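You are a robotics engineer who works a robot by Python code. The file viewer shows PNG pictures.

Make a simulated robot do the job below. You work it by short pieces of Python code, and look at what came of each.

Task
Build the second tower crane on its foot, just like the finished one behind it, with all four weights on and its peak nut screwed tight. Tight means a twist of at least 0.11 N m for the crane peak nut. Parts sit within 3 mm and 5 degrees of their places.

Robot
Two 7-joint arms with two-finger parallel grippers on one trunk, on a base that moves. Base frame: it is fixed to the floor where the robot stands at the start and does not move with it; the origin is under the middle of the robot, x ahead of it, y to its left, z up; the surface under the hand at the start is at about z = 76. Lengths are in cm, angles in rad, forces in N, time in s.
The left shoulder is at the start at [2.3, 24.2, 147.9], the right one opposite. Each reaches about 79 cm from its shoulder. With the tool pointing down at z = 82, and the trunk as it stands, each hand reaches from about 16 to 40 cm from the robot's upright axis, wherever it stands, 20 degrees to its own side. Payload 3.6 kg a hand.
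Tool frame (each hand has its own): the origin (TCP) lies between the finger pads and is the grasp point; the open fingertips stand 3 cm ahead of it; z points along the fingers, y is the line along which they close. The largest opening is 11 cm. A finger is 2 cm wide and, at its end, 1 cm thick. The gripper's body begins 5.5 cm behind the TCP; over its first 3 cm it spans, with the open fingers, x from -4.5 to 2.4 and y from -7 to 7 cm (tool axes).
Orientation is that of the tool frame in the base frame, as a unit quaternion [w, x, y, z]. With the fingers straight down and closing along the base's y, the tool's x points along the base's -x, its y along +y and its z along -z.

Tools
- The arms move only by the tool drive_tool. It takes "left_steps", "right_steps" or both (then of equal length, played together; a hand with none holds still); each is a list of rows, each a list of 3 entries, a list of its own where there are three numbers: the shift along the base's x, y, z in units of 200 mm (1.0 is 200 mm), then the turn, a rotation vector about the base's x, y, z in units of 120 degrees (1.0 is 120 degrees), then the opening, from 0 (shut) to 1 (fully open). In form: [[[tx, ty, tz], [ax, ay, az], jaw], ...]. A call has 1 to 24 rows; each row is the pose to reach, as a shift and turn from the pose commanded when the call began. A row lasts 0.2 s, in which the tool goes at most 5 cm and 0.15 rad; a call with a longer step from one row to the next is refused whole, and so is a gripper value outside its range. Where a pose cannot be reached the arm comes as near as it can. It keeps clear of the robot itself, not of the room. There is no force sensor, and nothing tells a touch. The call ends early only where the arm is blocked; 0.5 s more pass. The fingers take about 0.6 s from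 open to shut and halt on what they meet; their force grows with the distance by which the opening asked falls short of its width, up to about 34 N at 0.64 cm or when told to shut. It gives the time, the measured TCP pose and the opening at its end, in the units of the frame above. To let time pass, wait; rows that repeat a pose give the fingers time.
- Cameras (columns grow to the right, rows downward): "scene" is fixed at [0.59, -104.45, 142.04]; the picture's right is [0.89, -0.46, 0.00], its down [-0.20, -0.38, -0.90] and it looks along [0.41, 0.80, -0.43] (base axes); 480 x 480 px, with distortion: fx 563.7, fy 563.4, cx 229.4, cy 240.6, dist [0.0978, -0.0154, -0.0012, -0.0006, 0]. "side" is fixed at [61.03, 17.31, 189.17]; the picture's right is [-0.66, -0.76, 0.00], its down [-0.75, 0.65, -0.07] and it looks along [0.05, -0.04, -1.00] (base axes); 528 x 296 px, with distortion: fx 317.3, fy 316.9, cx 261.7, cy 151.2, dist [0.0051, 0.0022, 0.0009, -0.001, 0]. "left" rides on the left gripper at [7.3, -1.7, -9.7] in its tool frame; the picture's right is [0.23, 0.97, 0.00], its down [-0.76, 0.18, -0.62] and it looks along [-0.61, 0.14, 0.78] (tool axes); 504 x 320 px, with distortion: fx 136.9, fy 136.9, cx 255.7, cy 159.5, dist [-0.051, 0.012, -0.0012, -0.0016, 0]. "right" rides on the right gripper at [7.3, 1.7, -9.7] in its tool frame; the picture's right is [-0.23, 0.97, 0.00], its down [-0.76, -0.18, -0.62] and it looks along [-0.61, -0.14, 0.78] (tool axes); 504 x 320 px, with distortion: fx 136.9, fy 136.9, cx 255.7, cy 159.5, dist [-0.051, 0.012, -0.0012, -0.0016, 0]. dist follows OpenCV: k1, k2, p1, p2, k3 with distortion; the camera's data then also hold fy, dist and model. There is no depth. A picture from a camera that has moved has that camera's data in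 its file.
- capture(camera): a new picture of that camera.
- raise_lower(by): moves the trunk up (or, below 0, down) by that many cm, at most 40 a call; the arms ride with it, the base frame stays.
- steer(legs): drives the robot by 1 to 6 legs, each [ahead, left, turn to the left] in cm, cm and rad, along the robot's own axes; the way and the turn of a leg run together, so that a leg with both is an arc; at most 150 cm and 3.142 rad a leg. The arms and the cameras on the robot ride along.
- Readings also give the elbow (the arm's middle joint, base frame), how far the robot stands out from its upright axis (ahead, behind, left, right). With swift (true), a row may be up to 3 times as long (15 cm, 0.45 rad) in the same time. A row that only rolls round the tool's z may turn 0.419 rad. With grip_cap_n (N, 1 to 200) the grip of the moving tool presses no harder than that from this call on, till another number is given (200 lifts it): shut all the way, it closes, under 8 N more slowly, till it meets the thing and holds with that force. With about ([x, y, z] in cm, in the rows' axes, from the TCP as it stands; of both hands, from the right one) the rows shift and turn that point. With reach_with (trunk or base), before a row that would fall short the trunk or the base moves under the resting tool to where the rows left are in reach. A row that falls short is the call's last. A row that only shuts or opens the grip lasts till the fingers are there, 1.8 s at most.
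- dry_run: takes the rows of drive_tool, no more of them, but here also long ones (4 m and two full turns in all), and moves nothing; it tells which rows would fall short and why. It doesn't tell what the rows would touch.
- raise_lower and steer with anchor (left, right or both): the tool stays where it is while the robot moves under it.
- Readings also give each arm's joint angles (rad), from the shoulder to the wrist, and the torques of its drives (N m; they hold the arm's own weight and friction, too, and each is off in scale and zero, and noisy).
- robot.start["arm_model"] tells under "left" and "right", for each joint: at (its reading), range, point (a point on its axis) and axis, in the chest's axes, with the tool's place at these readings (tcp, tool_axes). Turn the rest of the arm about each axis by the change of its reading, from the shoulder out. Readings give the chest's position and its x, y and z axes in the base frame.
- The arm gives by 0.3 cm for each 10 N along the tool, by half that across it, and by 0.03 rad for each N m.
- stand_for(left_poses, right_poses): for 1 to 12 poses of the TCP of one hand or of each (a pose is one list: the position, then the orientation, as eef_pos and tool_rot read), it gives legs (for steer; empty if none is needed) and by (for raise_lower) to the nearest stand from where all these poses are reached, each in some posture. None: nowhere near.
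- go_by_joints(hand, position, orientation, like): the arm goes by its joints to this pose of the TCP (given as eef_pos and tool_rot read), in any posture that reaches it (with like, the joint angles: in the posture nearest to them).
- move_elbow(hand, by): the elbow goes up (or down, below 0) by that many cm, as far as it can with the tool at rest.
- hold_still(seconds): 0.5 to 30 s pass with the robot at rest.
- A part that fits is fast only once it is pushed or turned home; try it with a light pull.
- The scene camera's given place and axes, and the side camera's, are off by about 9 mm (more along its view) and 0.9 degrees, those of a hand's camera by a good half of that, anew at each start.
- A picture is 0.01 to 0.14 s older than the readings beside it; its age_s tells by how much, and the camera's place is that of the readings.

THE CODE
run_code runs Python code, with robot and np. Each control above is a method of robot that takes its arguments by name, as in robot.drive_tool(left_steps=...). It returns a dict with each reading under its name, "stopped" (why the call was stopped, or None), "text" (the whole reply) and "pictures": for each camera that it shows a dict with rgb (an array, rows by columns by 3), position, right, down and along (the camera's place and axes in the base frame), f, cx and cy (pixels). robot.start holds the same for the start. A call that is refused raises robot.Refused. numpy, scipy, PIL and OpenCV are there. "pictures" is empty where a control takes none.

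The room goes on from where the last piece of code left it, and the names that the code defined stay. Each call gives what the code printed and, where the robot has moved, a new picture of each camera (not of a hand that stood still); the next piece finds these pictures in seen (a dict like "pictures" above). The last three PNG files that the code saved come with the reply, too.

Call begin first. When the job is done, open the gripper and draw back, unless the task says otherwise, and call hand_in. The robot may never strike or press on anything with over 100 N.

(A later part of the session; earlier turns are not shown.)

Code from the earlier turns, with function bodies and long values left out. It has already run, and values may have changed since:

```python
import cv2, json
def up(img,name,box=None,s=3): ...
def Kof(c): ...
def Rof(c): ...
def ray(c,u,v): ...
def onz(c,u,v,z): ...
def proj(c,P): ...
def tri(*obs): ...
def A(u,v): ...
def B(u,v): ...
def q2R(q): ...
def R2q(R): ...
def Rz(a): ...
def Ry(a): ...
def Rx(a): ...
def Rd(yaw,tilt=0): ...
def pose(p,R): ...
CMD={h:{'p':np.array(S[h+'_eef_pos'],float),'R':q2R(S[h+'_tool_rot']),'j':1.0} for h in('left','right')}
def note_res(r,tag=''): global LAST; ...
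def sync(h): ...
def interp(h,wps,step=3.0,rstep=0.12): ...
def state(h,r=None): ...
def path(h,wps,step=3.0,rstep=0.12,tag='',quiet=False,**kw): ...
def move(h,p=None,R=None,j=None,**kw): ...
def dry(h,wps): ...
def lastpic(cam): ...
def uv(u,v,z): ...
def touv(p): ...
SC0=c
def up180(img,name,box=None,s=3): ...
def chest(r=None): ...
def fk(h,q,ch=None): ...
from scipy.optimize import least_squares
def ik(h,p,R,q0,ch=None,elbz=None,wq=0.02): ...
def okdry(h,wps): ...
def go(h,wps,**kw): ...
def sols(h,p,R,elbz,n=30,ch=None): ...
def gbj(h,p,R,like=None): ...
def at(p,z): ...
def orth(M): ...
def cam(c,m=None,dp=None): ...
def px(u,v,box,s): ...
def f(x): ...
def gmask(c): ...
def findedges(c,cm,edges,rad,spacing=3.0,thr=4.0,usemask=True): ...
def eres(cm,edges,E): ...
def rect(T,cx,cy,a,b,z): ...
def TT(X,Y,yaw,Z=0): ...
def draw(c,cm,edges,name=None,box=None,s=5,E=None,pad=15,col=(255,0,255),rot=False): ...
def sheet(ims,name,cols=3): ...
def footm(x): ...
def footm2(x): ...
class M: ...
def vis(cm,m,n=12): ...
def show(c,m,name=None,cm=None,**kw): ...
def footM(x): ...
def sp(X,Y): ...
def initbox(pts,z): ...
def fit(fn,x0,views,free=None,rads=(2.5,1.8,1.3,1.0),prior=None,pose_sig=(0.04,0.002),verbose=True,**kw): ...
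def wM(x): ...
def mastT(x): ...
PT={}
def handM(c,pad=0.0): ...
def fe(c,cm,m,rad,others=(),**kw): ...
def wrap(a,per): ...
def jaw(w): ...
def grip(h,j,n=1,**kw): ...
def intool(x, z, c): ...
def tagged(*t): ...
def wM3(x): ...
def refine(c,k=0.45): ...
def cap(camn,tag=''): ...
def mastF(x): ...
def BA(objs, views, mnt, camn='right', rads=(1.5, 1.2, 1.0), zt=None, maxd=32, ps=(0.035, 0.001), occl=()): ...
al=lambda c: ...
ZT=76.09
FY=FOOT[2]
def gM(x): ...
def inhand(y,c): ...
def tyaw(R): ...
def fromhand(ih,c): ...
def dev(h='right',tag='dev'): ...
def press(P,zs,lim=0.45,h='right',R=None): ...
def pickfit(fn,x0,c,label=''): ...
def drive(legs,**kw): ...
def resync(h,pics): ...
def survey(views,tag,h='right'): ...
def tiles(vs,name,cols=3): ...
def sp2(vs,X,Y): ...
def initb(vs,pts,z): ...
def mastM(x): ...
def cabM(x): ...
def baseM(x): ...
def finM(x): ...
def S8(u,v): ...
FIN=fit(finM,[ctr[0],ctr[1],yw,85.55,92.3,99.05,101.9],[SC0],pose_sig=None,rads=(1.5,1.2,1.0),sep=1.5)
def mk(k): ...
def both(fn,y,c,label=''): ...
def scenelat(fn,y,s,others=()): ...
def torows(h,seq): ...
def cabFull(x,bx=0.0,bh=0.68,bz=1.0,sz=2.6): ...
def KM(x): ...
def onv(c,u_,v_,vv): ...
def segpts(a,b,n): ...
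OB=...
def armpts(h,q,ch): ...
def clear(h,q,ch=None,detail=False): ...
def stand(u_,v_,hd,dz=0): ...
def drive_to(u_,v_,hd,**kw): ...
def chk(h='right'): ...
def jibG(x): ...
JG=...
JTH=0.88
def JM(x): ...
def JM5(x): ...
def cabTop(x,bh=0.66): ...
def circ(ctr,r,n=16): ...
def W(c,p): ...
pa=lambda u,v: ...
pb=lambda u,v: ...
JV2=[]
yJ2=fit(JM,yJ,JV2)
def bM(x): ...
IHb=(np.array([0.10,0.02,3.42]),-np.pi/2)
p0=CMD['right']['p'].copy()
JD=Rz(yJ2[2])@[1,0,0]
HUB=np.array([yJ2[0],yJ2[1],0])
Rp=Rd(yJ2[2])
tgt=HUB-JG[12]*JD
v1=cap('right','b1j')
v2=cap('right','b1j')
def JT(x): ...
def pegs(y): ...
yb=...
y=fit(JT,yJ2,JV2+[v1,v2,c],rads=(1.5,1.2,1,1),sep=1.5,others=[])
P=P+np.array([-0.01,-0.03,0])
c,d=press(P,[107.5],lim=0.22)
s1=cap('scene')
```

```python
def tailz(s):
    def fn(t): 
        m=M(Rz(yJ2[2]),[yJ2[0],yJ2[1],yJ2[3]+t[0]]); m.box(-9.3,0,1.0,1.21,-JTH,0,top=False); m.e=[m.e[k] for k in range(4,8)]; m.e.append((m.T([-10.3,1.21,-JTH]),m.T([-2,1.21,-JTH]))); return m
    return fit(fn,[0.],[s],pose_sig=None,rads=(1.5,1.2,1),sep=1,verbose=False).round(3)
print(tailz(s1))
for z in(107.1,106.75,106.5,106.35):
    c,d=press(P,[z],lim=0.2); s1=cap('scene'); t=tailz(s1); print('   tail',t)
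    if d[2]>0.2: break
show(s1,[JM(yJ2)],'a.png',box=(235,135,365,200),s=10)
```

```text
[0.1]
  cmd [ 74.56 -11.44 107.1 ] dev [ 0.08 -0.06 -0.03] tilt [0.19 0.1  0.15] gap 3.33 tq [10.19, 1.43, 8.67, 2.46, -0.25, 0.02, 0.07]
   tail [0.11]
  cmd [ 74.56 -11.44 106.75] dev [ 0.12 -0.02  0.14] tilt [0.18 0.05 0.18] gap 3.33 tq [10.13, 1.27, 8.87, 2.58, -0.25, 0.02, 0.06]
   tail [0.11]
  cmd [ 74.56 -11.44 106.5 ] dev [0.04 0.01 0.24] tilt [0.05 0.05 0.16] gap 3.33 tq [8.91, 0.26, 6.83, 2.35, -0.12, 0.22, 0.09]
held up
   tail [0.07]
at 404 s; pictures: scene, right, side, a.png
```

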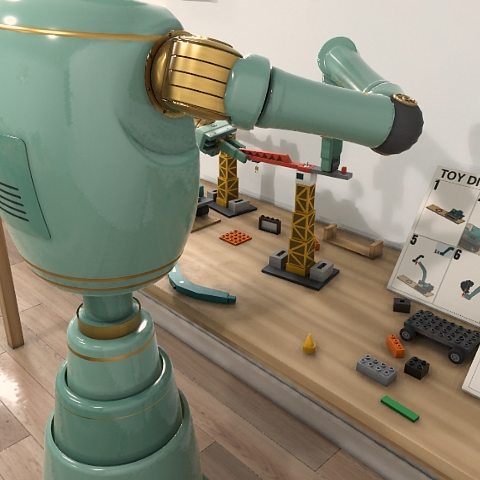

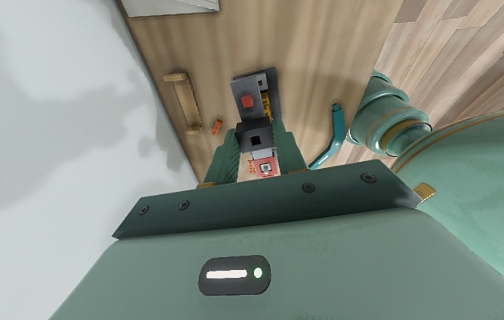

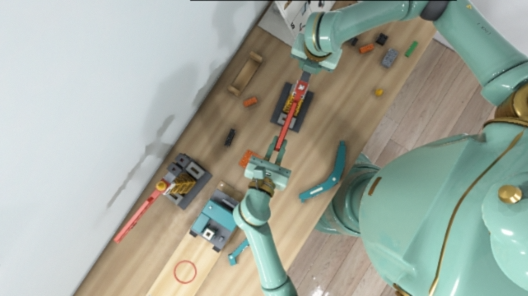

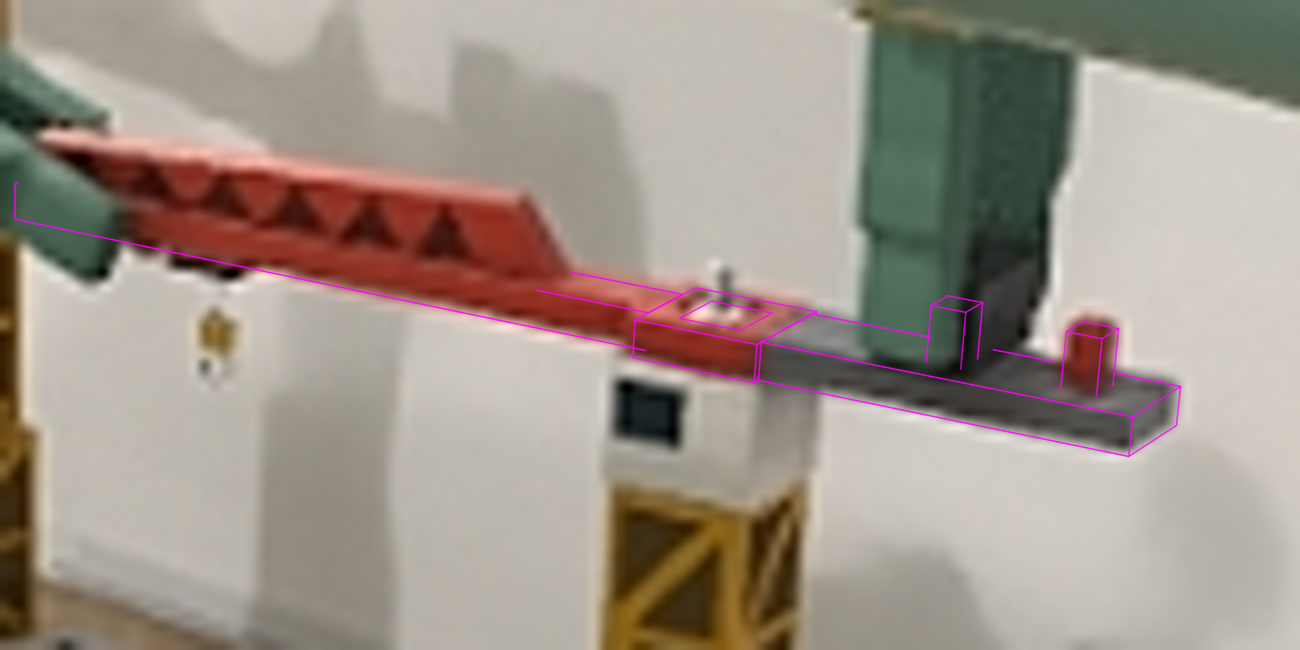

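```python
path('right',[(at(P,106.62),None)],step=0.15,quiet=True)
grip('right',jaw(5.2))
go('right',[(at(P,111.5),None)],step=1.2,quiet=True); v1=cap('right','b1placed')
B1=fit(bM,np.r_[tgt[:2],FY,103.15],[v1],free=[0,1,2],pose_sig=None); print(tgt)
OB['jib']=(np.r_[segpts(HUB-10.3*JD+[0,0,103.5],HUB+18*JD+[0,0,103.5],15),segpts(HUB-5*JD+[0,0,104.3],HUB-9*JD+[0,0,104.3],3)],2.0)
g=PT['b2']; yaw=g[2]-np.pi/2
go('right',[([g[0],g[1],111.5],Rd(yaw))],step=2.5,quiet=True); chk()
print(dry('right',[([g[0],g[1],79.5],None)]))
go('right',[([g[0],g[1],96],None)],step=2.5,quiet=True); chk()
go('right',[([g[0],g[1],85],None)],step=2.5); chk(); state('left')
c=cap('right','b2hover')
```

```text
right p [ 74.45 -11.47 106.65] err [-0.11 -0.03  0.03] rot err(deg) [ 0.   -0.    0.23] gap 5.24 
   q [1.293, 0.642, -1.173, 1.747, 2.128, -2.244, 0.084] elb [64.79, -38.1, 119.88] tq [10.5, 0.36, 8.67, 2.07, -0.09, 0.02, 0.12]
fit [74.565, -11.512, 0.498, 103.15] n 23 med px 0.19
[ 74.59 -11.5    0.  ]
   clear {} elbow [ 42.96 -65.08 126.34] q [1.47, 1.059, -1.26, 1.599, 2.234, -2.145, 0.7]
every row is in reach
   clear {('fore', 'jib'): np.float64(11.8), ('wrist', 'jib'): np.float64(7.8)} elbow [ 42.57 -63.73 119.61] q [1.122, 0.998, -1.239, 1.506, 1.836, -1.728, 0.443]
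right p [ 81.66 -30.5   85.02] err [-0.04 -0.11  0.02] rot err(deg) [ 0.15 -0.06  0.16] gap 5.24 
   q [0.946, 0.855, -1.241, 1.257, 1.632, -1.461, 0.243] elb [59.25, -45.47, 114.73] tq [8.79, 6.1, 7.55, 2.42, -0.19, 0.06, 0.05]
   clear {('fore', 'jib'): np.float64(8.0), ('wrist', 'board'): np.float64(8.8), ('wrist', 'jib'): np.float64(7.5)} elbow [ 43.35 -60.82 114.73] q [0.946, 0.855, -1.241, 1.257, 1.632, -1.461, 0.243]
left p [ 63.73   9.71 103.08] err [-0.02  0.13 -0.17] rot err(deg) [-0.09 -0.03  0.2 ] gap 1.53 
   q [0.475, 0.585, -0.621, 1.878, -1.841, 1.065, -1.187] elb [28.86, 34.94, 104.55] tq [9.94, 2.89, 3.02, 3.75, 0.51, -0.15, 0.19]
at 413 s; pictures: scene, right, side
```

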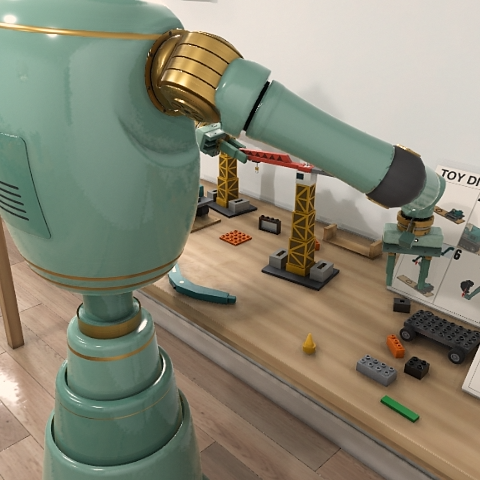

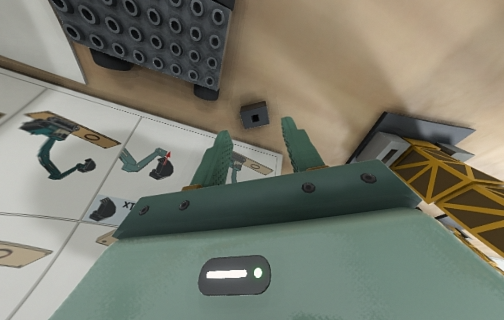

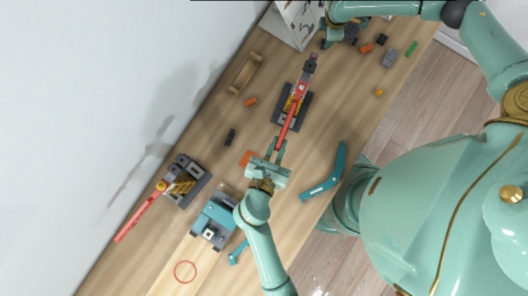

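```python
y,ih=both(bM,np.r_[g[:3],ZT],c,'hover'); print(y)
for w in[(205,98),(218,95),(220,88)]: print(c['cR'].T@(onz(cam(c),*w,78)-c['cp']))
go('right',[([(g[0]+y[0])/2,(g[1]+y[1])/2,79.5],None)],step=1.2,quiet=True); chk(); c2=cap('right','b2pre')
y,ih0=both(bM,y,c2,'pre')
im1=show(c2,bM(y),s=10,pad=12)
grip('right',0,grip_cap_n=30)
c=cap('right','b2held'); y,IH=both(bM,y,c,'held')
sheet([im1,show(c,bM(y),s=10,pad=12)],'a.png',2)
```

```text
hover z fixed [-0.02 -0.09  8.95] -0.009 z free [-0.   -0.08  8.9 ] bias -0.003 -0.006
[ 81.81 -30.45   2.43  76.09]
[ 3.56 -5.14  7.02]
[ 3.51 -3.54  7.03]
[ 4.14 -3.03  7.03]
   clear {('fore', 'board'): np.float64(10.6), ('fore', 'jib'): np.float64(8.8), ('wrist', 'board'): np.float64(6.0), ('wrist', 'jib'): np.float64(8.3)} elbow [ 43.61 -58.39 112.15] q [0.88, 0.749, -1.236, 1.058, 1.559, -1.328, 0.11]
pre z fixed [-0.06 -0.08  3.42] 0.005 z free [-0.29 -0.15  3.8 ] bias -0.015 0.03
right p [ 81.76 -30.45  79.62] err [ 0.   -0.03  0.12] rot err(deg) [0.21 0.1  0.11] gap 3.35 
   q [0.881, 0.745, -1.234, 1.052, 1.56, -1.33, 0.106] elb [58.82, -42.7, 111.85] tq [8.85, 5.87, 5.85, 2.11, -0.11, 0.0, 0.06]
held z fixed [ 0.02 -0.07  3.47] 0.017 z free [-0.18 -0.03  3.83] bias -0.014 0.03
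at 416 s; pictures: scene, right, side, a.png
```

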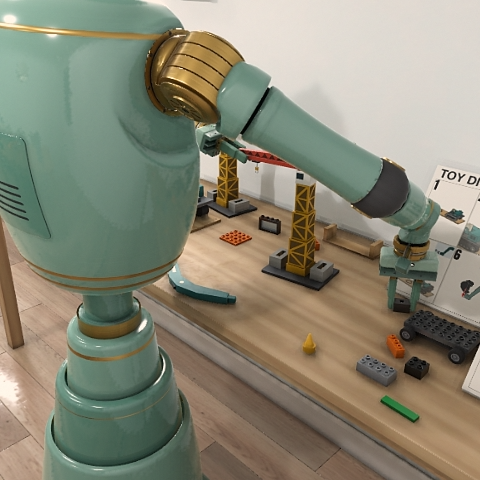

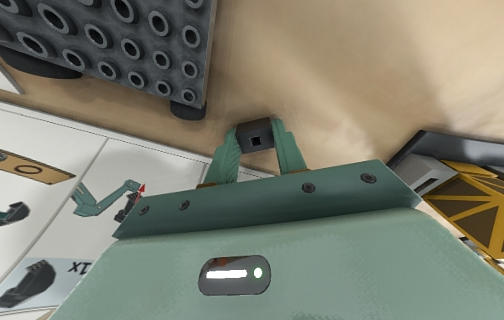

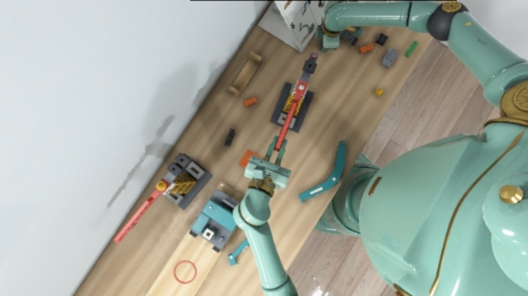

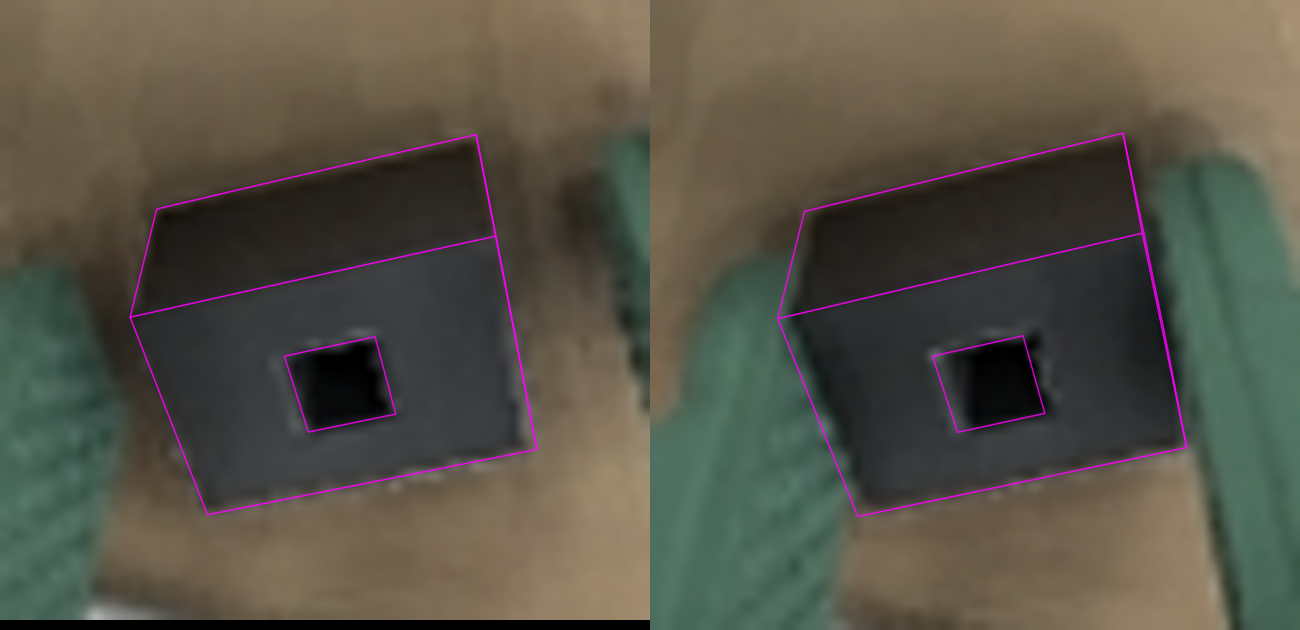

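```python
IH2=(np.array([-0.03,0.02,3.45]),-np.pi/2)
p0=CMD['right']['p'].copy()
go('right',[(at(p0,82),None)],step=0.8,quiet=True)
go('right',[(at(p0,111),None)],step=2.5,quiet=True); chk()
tgt=np.array([76.0,-14.36,0]); Rp=Rd(2.038); P=tgt-Rp@IH2[0]*[1,1,0]
go('right',[(at(P+3*JD,111),Rp)],step=2.5,quiet=True); chk(); v2=cap('right','b2j')
go('right',[(at(P,111),Rp),(at(P,109),Rp)],step=1.0,quiet=True); c,d=dev(tag='b2over')
B1[3]=103.15
for v in(v2,c):
    yb=fromhand(IH2,v); y=fit(JT,yJ2,[v],free=[0,1,2],pose_sig=None,others=[bM(yb),bM(B1)],rads=(1.5,1.2,1),sep=1.5); print('   ',pegs(y))
print('weight',yb)
cb1=[k for k in tagged('dev') if abs(k['cp0'][2]-109)<.01 and abs(k['gap']-3.33)<.03][-1]
both(bM,fromhand(IHb,cb1),cb1,'b1'); both(bM,yb,c,'b2')
def crop(k,box,s): return cv2.resize(k['rgb'][box[1]:box[3],box[0]:box[2]],None,fx=s,fy=s,interpolation=cv2.INTER_CUBIC)
s1=cap('scene')
sheet([show(cb1,[bM(fromhand(IHb,cb1))],box=(228,108,284,164),s=11),show(c,[bM(yb)],box=(228,108,284,164),s=11),show(s1,[JM(yJ2),bM(yb)],box=(305,140,365,196),s=11)],'a.png',3)
```

```text
clear {} elbow [ 42.9  -64.57 125.71] q [1.428, 1.056, -1.216, 1.606, 2.218, -2.155, 0.707]
   clear {('wrist', 'jib'): np.float64(9.7)} elbow [ 51.15 -55.54 122.89] q [1.403, 0.651, -1.19, 1.747, 2.265, -2.309, 0.15]
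  cmd [ 76.03 -14.38 109.  ] dev [-0.05  0.01  0.08] tilt [ 0.11  0.1  -0.17] gap 3.35 tq [10.32, 0.63, 8.78, 2.35, -0.19, 0.03, 0.11]
fit [72.062, -6.593, 2.033, 103.096] n 33 med px 0.22
    [array([ 74.53, -11.54,   0.  ]), array([ 75.94, -14.38,   0.  ])]
fit [72.02, -6.52, 2.037, 103.096] n 17 med px 0.25
    [array([ 74.5 , -11.46,   0.  ]), array([ 75.93, -14.29,   0.  ])]
weight [ 75.97 -14.35   0.46 105.59]
b1 z fixed [ 0.15 -0.    3.42] 0.005 z free [ 0.11 -0.01  3.49] bias -0.038 -0.029
b2 z fixed [ 0.05 -0.04  3.45] -0.011 z free [0.3  0.04 3.03] bias -0.059 -0.12
at 423 s; pictures: scene, right, side, a.png
```

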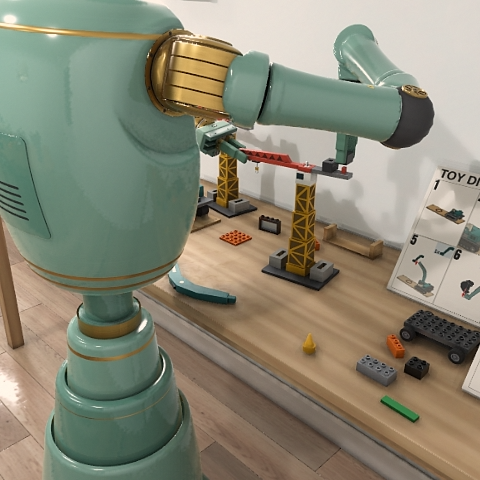

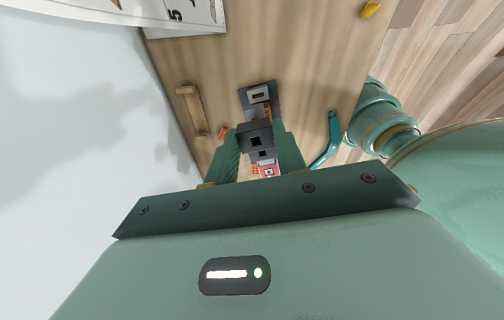

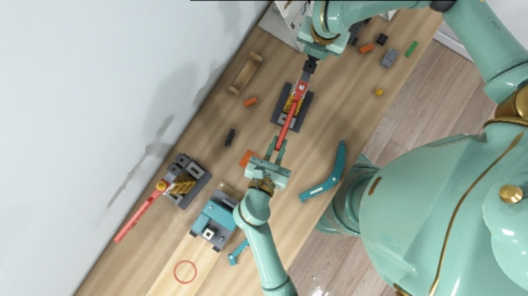

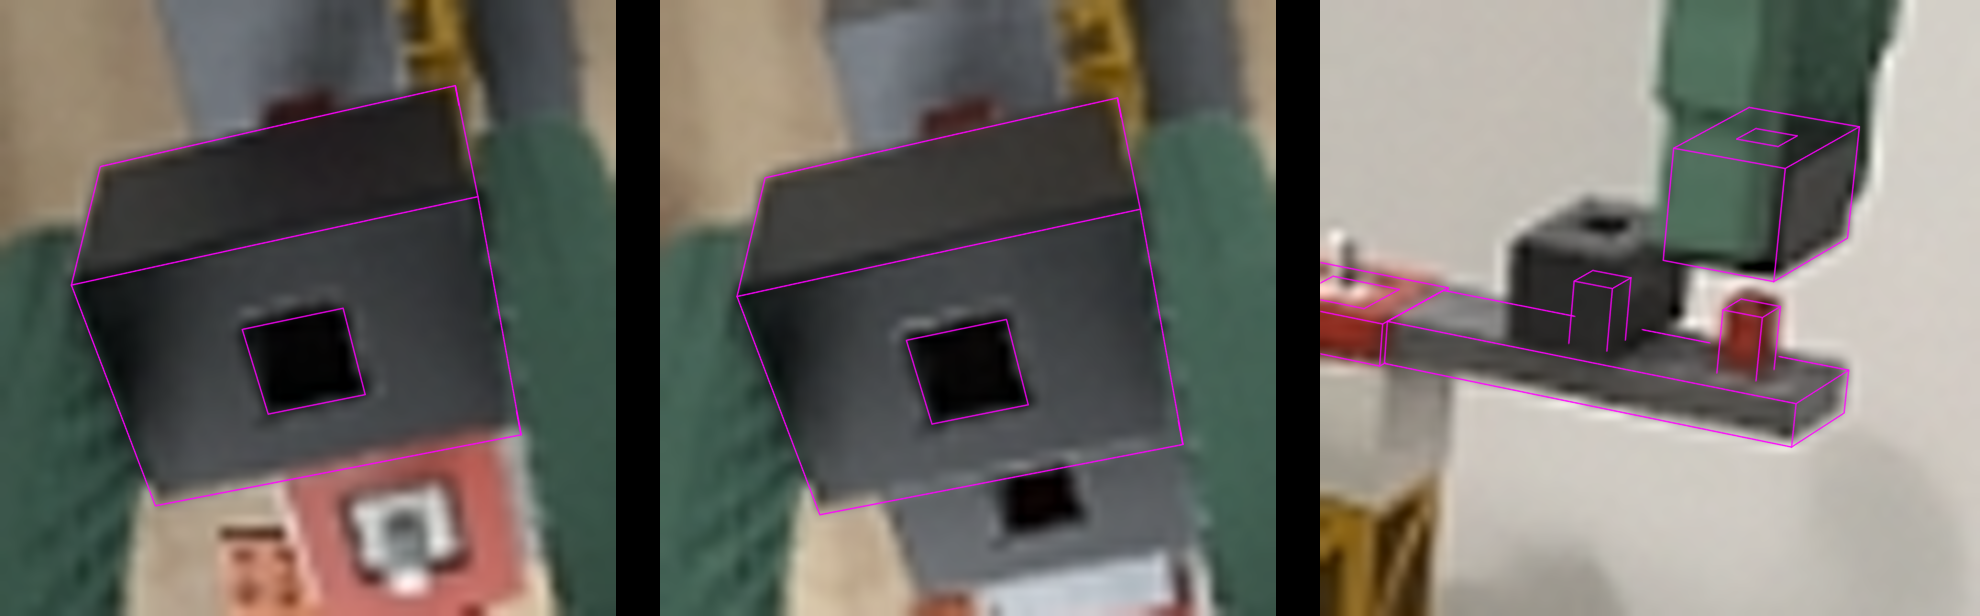

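```python
P=P+np.array([-0.035,0.02,0])
path('right',[(at(P,108.3),None)],step=0.3,quiet=True)
for z in(108.1,107.6,107.2,106.85,106.6):
    c,d=press(P,[z],lim=0.2); s1=cap('scene'); t=tailz(s1); print('   tail',t)
    if d[2]>0.2 or t[0]<-0.03: break
show(s1,[JM(yJ2)],'a.png',box=(235,135,365,200),s=10)
```

```text
cmd [ 76.   -14.36 108.1 ] dev [-0.02 -0.01  0.05] tilt [ 0.07  0.06 -0.19] gap 3.35 tq [10.57, 0.65, 8.49, 1.89, -0.12, -0.04, 0.05]
   tail [0.09]
  cmd [ 76.   -14.36 107.6 ] dev [ 0.01 -0.07  0.12] tilt [ 0.09  0.07 -0.22] gap 3.35 tq [10.24, -0.43, 8.2, 3.0, 0.02, 0.24, 0.13]
   tail [0.1]
  cmd [ 76.   -14.36 107.2 ] dev [ 0.09 -0.02  0.04] tilt [ 0.02 -0.01 -0.15] gap 3.35 tq [10.03, -0.44, 8.51, 2.68, 0.09, 0.3, 0.09]
   tail [0.1]
  cmd [ 76.   -14.36 106.85] dev [0.   0.02 0.05] tilt [ 0.02  0.02 -0.11] gap 3.35 tq [9.92, -0.26, 8.56, 2.58, 0.09, 0.32, 0.09]
   tail [0.09]
  cmd [ 76.   -14.36 106.6 ] dev [ 0.02 -0.    0.16] tilt [ 0.04  0.09 -0.16] gap 3.35 tq [9.02, 0.44, 7.6, 2.83, -0.04, 0.27, 0.11]
   tail [0.08]
at 429 s; pictures: scene, right, side, a.png
```

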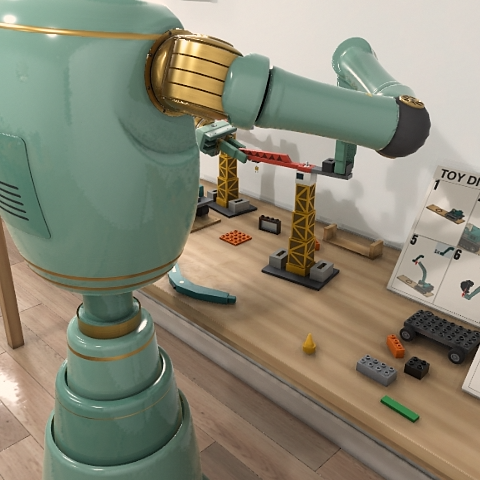

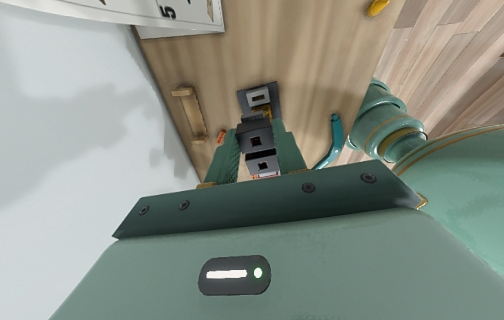

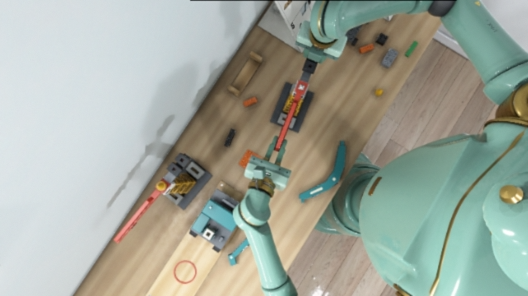

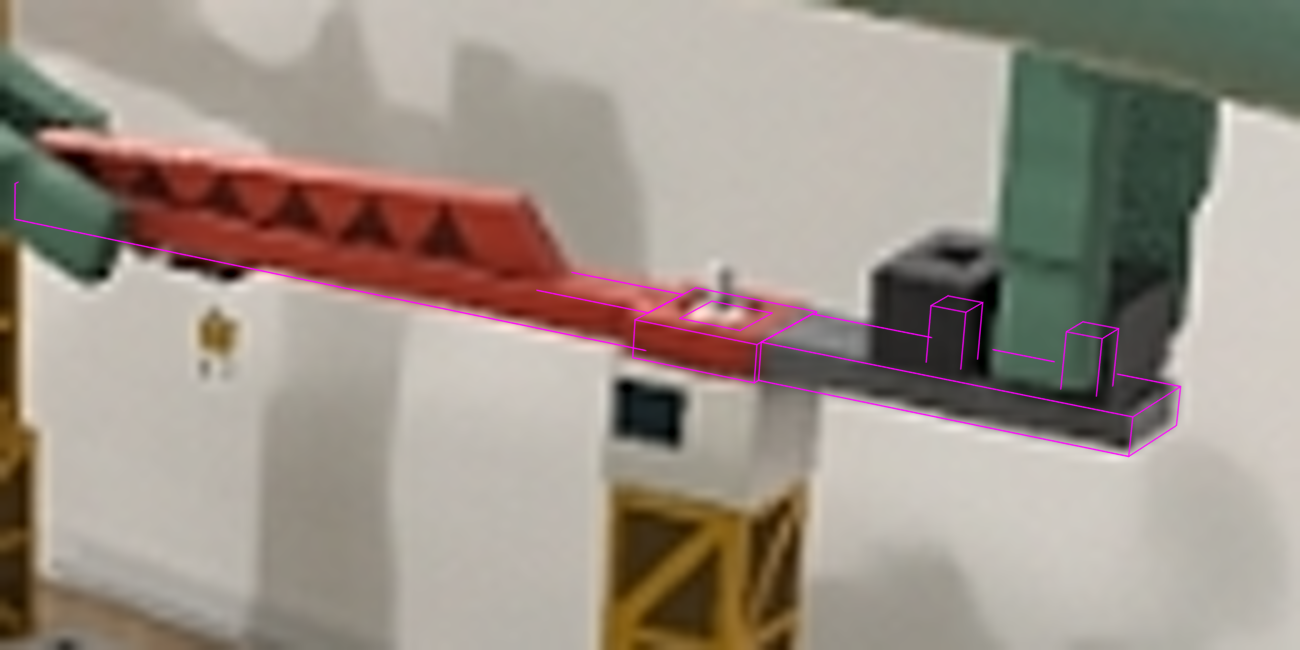

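```python
path('right',[(at(P,106.68),None)],step=0.15,quiet=True)
grip('right',jaw(5.2))
go('right',[(at(P,111.5),None)],step=1.2,quiet=True); v1=cap('right','b2placed')
SVs=[]
for ctr,a in((HUB-5*JD,FY+0.1),(HUB,FY+0.1),(HUB,FY+0.9),(HUB,FY+1.57)):
    go('right',[(ctr+[0,0,110.5],Rd(a),jaw(7))],step=1.5,rstep=0.14,quiet=True); SVs.append(cap('right','stud'))
yJ3=fit(JT,yJ2,SVs,rads=(1.5,1.2,1,1),sep=1.5,others=[bM(B1),bM(np.r_[tgt[:2],FY,103.15])])
B1=fit(bM,B1,SVs[:2]+[v1],others=[]); B2=fit(bM,np.r_[tgt[:2],FY,103.15],SVs[:2]+[v1]); print(pegs(yJ3))
sheet([show(v,[JT(yJ3),bM(B1),bM(B2)],s=4,box=(150,50,330,180)) for v in SVs],'w.png',2)
NUT=np.array([55.84,-32.7,0])
go('right',[(HUB+[0,0,112],None),(at(NUT,112),Rd(1.2))],step=2.5,quiet=True); chk()
go('right',[(at(NUT,86),None)],step=2.5); chk()
NV=[cap('right','nut')]
```

```text
right p [ 76.   -14.32 106.73] err [0.   0.04 0.05] rot err(deg) [ 0.    0.   -0.11] gap 5.23 
   q [1.272, 0.707, -1.143, 1.737, 2.121, -2.239, 0.01] elb [64.5, -40.24, 120.19] tq [9.99, 1.75, 8.9, 2.09, -0.2, 0.08, 0.07]
fit [72.057, -6.501, 2.043, 102.998] n 191 med px 0.24
fit [74.581, -11.464, 0.467, 103.171] n 62 med px 0.22
fit [75.981, -14.273, 0.475, 103.226] n 77 med px 0.23
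[array([ 74.57, -11.42,   0.  ]), array([ 76.01, -14.25,   0.  ])]
DRY: right hand would fall short: row 2 (row 2: joint 4 at its end (1 is at the shoulder); short by 7.1 cm and 0.192 rad; the last pose is in reach with the trunk moved by -15.0 cm; with reach_with the robot looks for a place from which the rows are in reach)
Traceback (most recent call last):
  File "code94", line 12, in <module>
    go('right',[(HUB+[0,0,112],None),(at(NUT,112),Rd(1.2))],step=2.5,quiet=True); chk()
    ~~^^^^^^^^^^^^^^^^^^^^^^^^^^^^^^^^^^^^^^^^^^^^^^^^^^^^^^^^^^^^^^^^^^^^^^^^^^
  File "code12", line 35, in go
    if not okdry(h,wps): raise RuntimeError('not in reach')
                         ^^^^^^^^^^^^^^^^^^^^^^^^^^^^^^^^^^
RuntimeError: not in reach
at 438 s; pictures: scene, right, side, w.png
```

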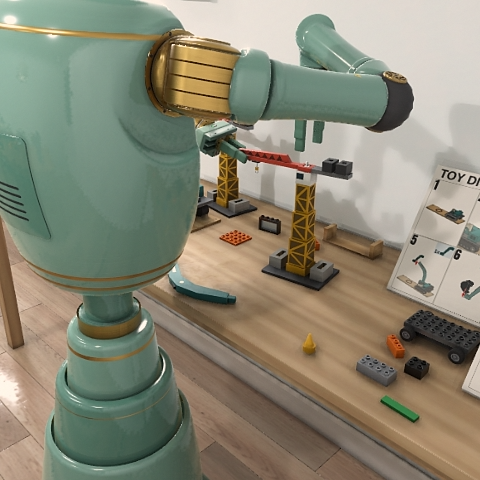

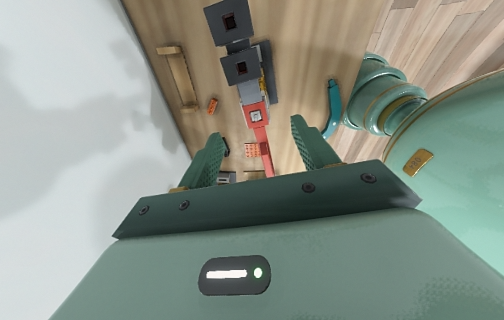

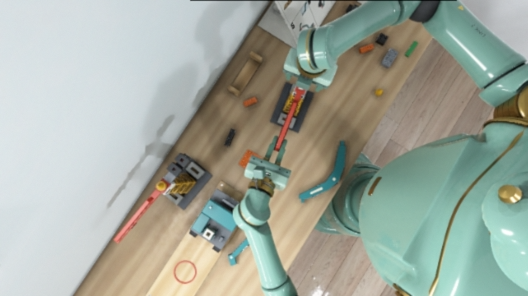

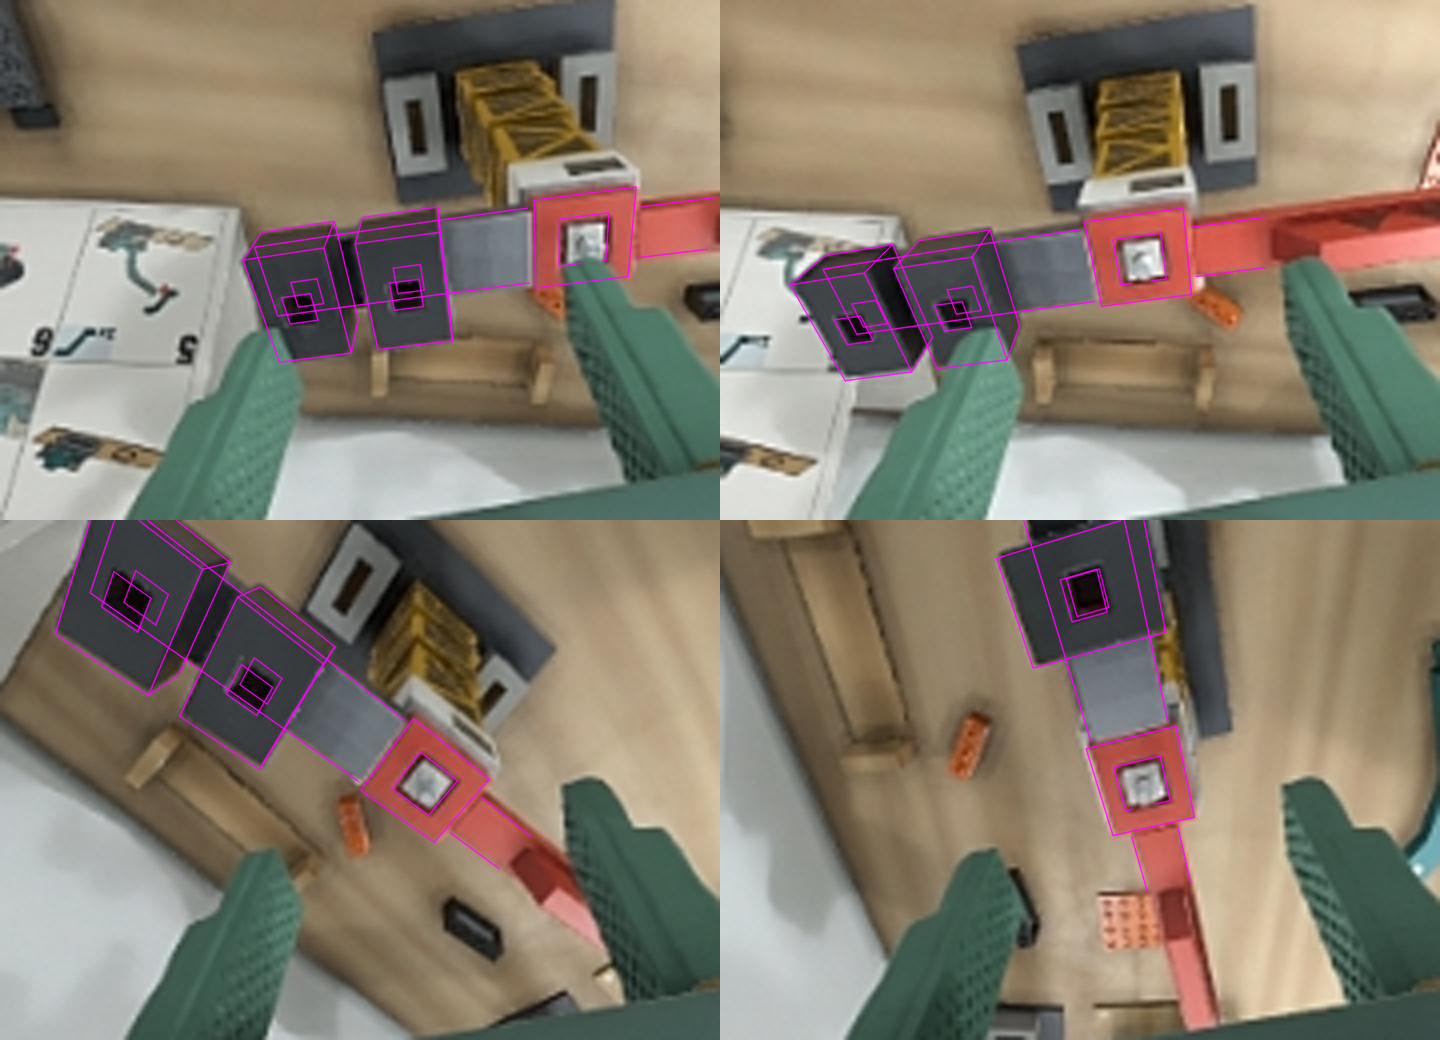

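```python
go('right',[(HUB+[0,0,112],None),([64.4,-24.2,111],Rd(1.5))],step=2.5,quiet=True); chk()
go('right',[([64.0,-25,92],None),(at(NUT,86),Rd(1.2),jaw(6))],step=2.5); chk()
NV=[cap('right','nut')]
for a,z,t in((1.2,83.5,0),(2.7,83.5,0),(0.0,83.5,0)):
    if okdry('right',[(at(NUT,z),Rd(a))]):
        path('right',[(at(NUT,z),Rd(1.2)),(None,Rd(a))],rstep=0.14,quiet=True); chk(); NV.append(cap('right','nut'))
sheet([crop(v,(225,90,285,150),9) for v in NV]+[crop(tagged('Apre')[-1],(85,10,160,70),8),crop(tagged('g2hover')[-1],(355,12,425,72),8)],'n.png',3)
```

```text
clear {} elbow [ 39.94 -66.86 126.11] q [1.41, 1.176, -1.239, 2.332, 2.304, -2.114, 0.668]
right p [ 55.75 -32.67  86.08] err [-0.09  0.03  0.08] rot err(deg) [ 0.38 -0.15  0.47] gap 5.97 
   q [0.583, 1.347, -1.398, 2.267, 1.136, -1.285, 0.553] elb [49.4, -56.72, 120.15] tq [3.76, 7.76, 4.83, 4.73, -0.06, -0.03, 0.07]
   clear {} elbow [ 30.64 -68.69 120.15] q [0.583, 1.347, -1.398, 2.267, 1.136, -1.285, 0.553]
   clear {} elbow [ 31.39 -68.23 118.42] q [0.548, 1.295, -1.412, 2.192, 1.08, -1.239, 0.548]
   clear {} elbow [ 31.73 -68.47 118.81] q [0.634, 1.293, -1.504, 2.187, 1.082, -1.23, -0.946]
   clear {} elbow [ 30.35 -68.05 117.83] q [0.447, 1.288, -1.292, 2.194, 1.093, -1.279, 1.733]
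at 451 s; pictures: scene, right, side, n.png
```

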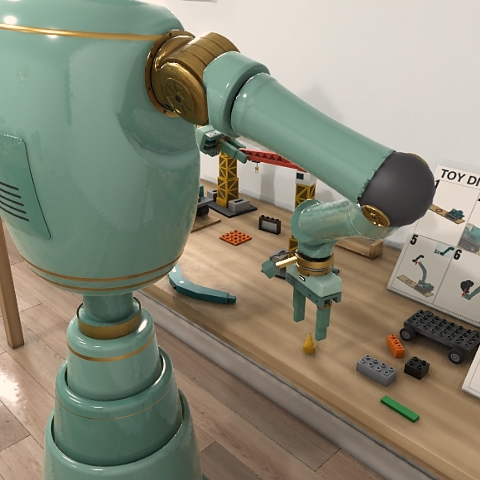

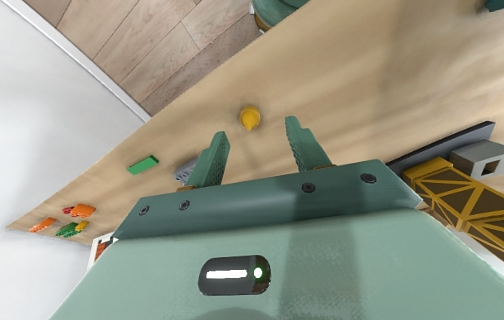

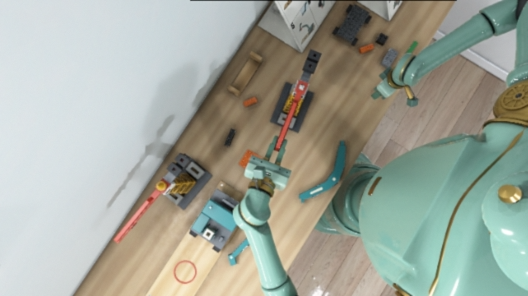

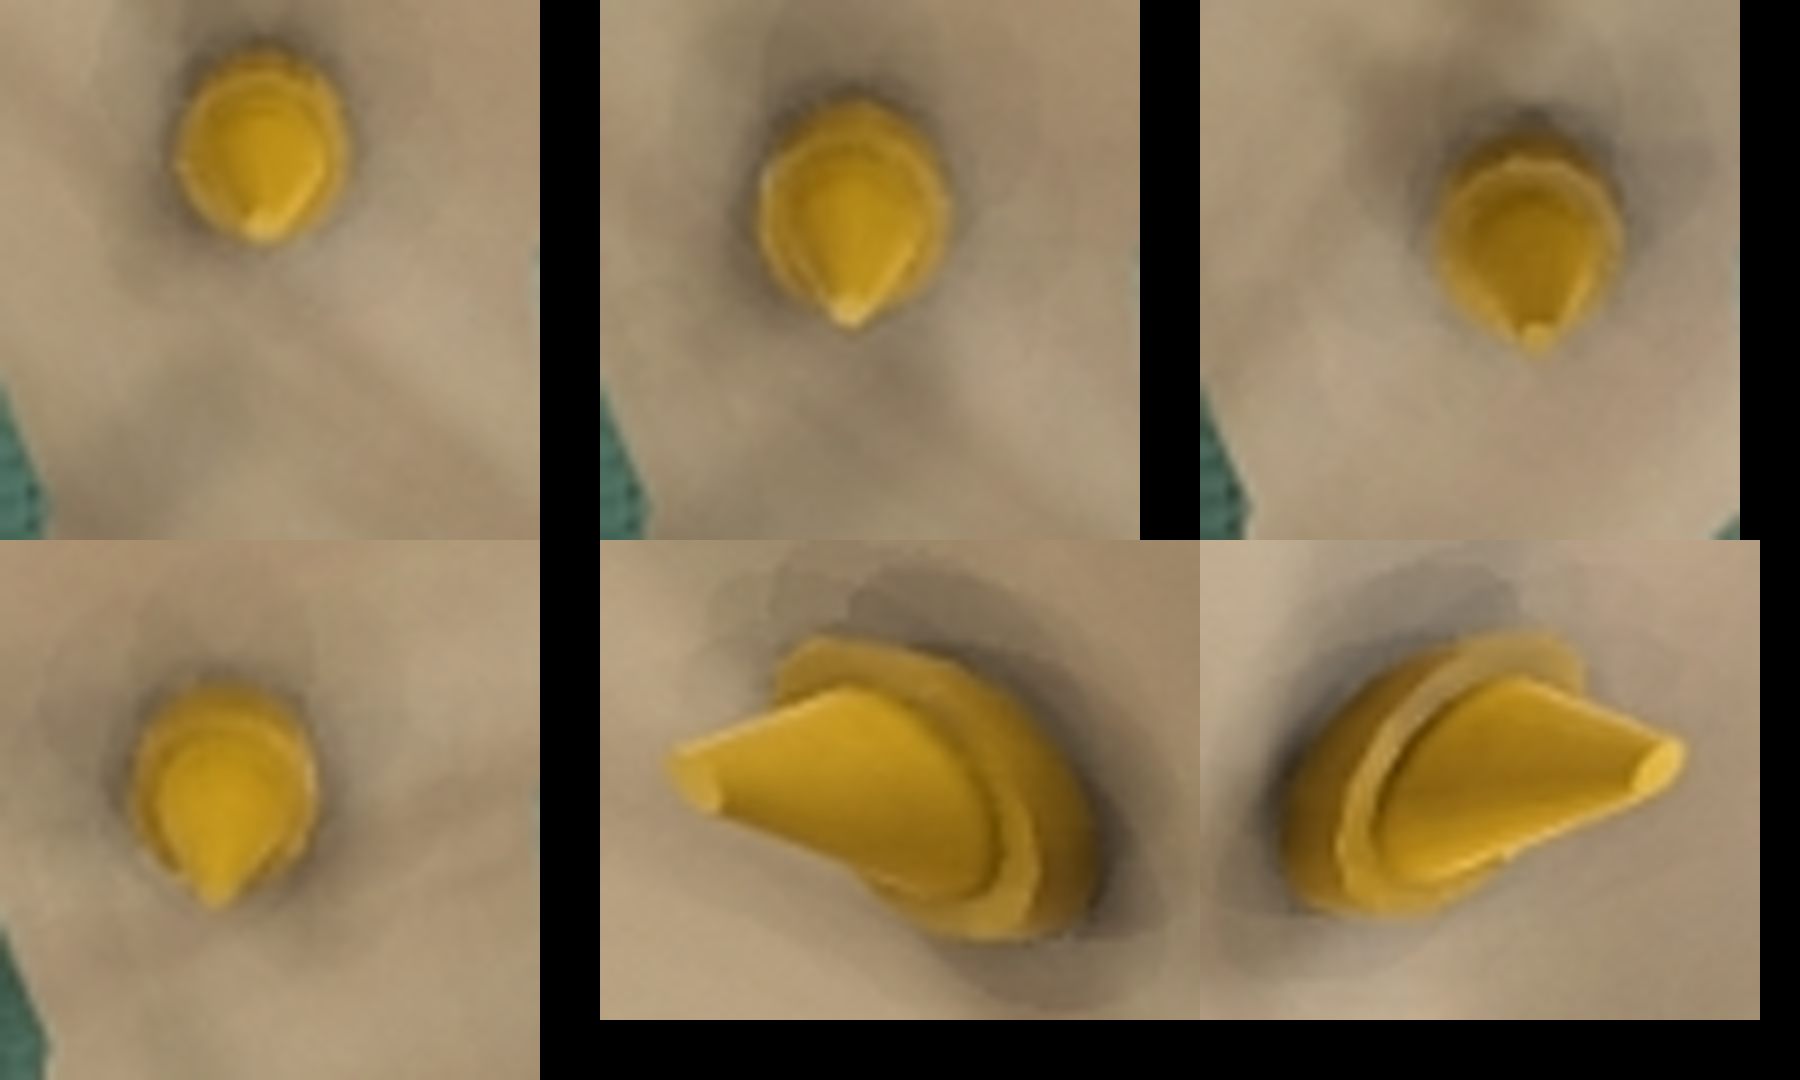

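```python
ap=tagged('Apre')[-1]; gh=tagged('g2hover')[-1]
ob=[(cam(NV[0]),*px(258,228,(225,90),9)),(cam(NV[1]),*px(250,312,(225,90),9)),(cam(NV[2]),*px(336,340,(225,90),9)),(cam(NV[3]),*px(215,353,(225,90),9)),(cam(ap),*px(95,240,(85,10),8)),(cam(gh),*px(457,227,(355,12),8))]
tip,e=tri(*ob); print(tip,np.round(e,2))
class MN(M):
    def hidden(s,o,P):
        ts=np.linspace(0.002,0.4,200); Q=P[:,None]+ts[None,:,None]*(o-P)[:,None]; Q=(Q-s.t)@s.R
        r=np.hypot(Q[...,0],Q[...,1]); z=Q[...,2]; R_,h,rc,H=s.g
        return (((z>0.01)&(z<h-.01)&(r<R_*0.96))|((z>=h)&(z<H)&(r<rc+(0.2-rc)*(z-h)/(H-h)))).any(1)
def nutG(x):
    X,Y,yaw,z0,R_,h,rc,H=x; m=MN(np.eye(3),[X,Y,z0]); m.g=(R_,h,rc,H)
    m.e=circ([X,Y,z0+h],R_,14)+circ([X,Y,z0],R_,14)+circ([X,Y,z0+H],0.2,6); return m
def fe2(c,cm,m,rad):
    E=findedges(c,cm,m.e,rad,usemask=False,spacing=2)
    ed=np.array(m.e); i=E[:,0].astype(int); P=ed[i,0]+E[:,1:2]*(ed[i,1]-ed[i,0])
    return E[~m.hidden(cm['position'],P)&~handM(c,0.1).hidden(cm['position'],P)]
def fitn(x0,views,free,rads=(1.5,1.2,1.0)):
    x=np.array(x0,float); free=list(free)
    for rad in rads:
        Es=[fe2(c,cam(c),nutG(x),rad) for c in views]
        def g_(y):
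            xx=x.copy(); xx[free]=y; return np.concatenate([eres(cam(c),nutG(xx).e,E) for c,E in zip(views,Es)]+[(y-np.array(x0)[free])*0.5])
        s=least_squares(g_,x[free],loss='soft_l1',f_scale=0.3); x[free]=s.x
    print('nut',x.round(3).tolist(),sum(len(E) for E in Es),np.median(np.abs(s.fun)).round(2)); return x
NG=fitn([tip[0],tip[1],0,ZT,1.25,1.2,0.95,tip[2]-ZT],NV+[ap,gh],[0,1,4,5])
sheet([show(v,nutG(NG),s=9,pad=12) for v in NV+[ap,gh]]+[show(SC0,nutG(NG),s=16,pad=8),show(SC0,nutG(np.r_[FIN[0],FIN[1],0,103.15,NG[4:]]),s=16,pad=10)],'n.png',4)
```

```text
[ 55.61 -33.39  80.04] [0.08 0.05 0.02 0.05 0.04 0.01]
nut [55.602, -33.39, 0.0, 76.09, 1.235, 1.421, 0.95, 3.954] 131 0.31
at 451 s; pictures: none, as the robot has not moved
```

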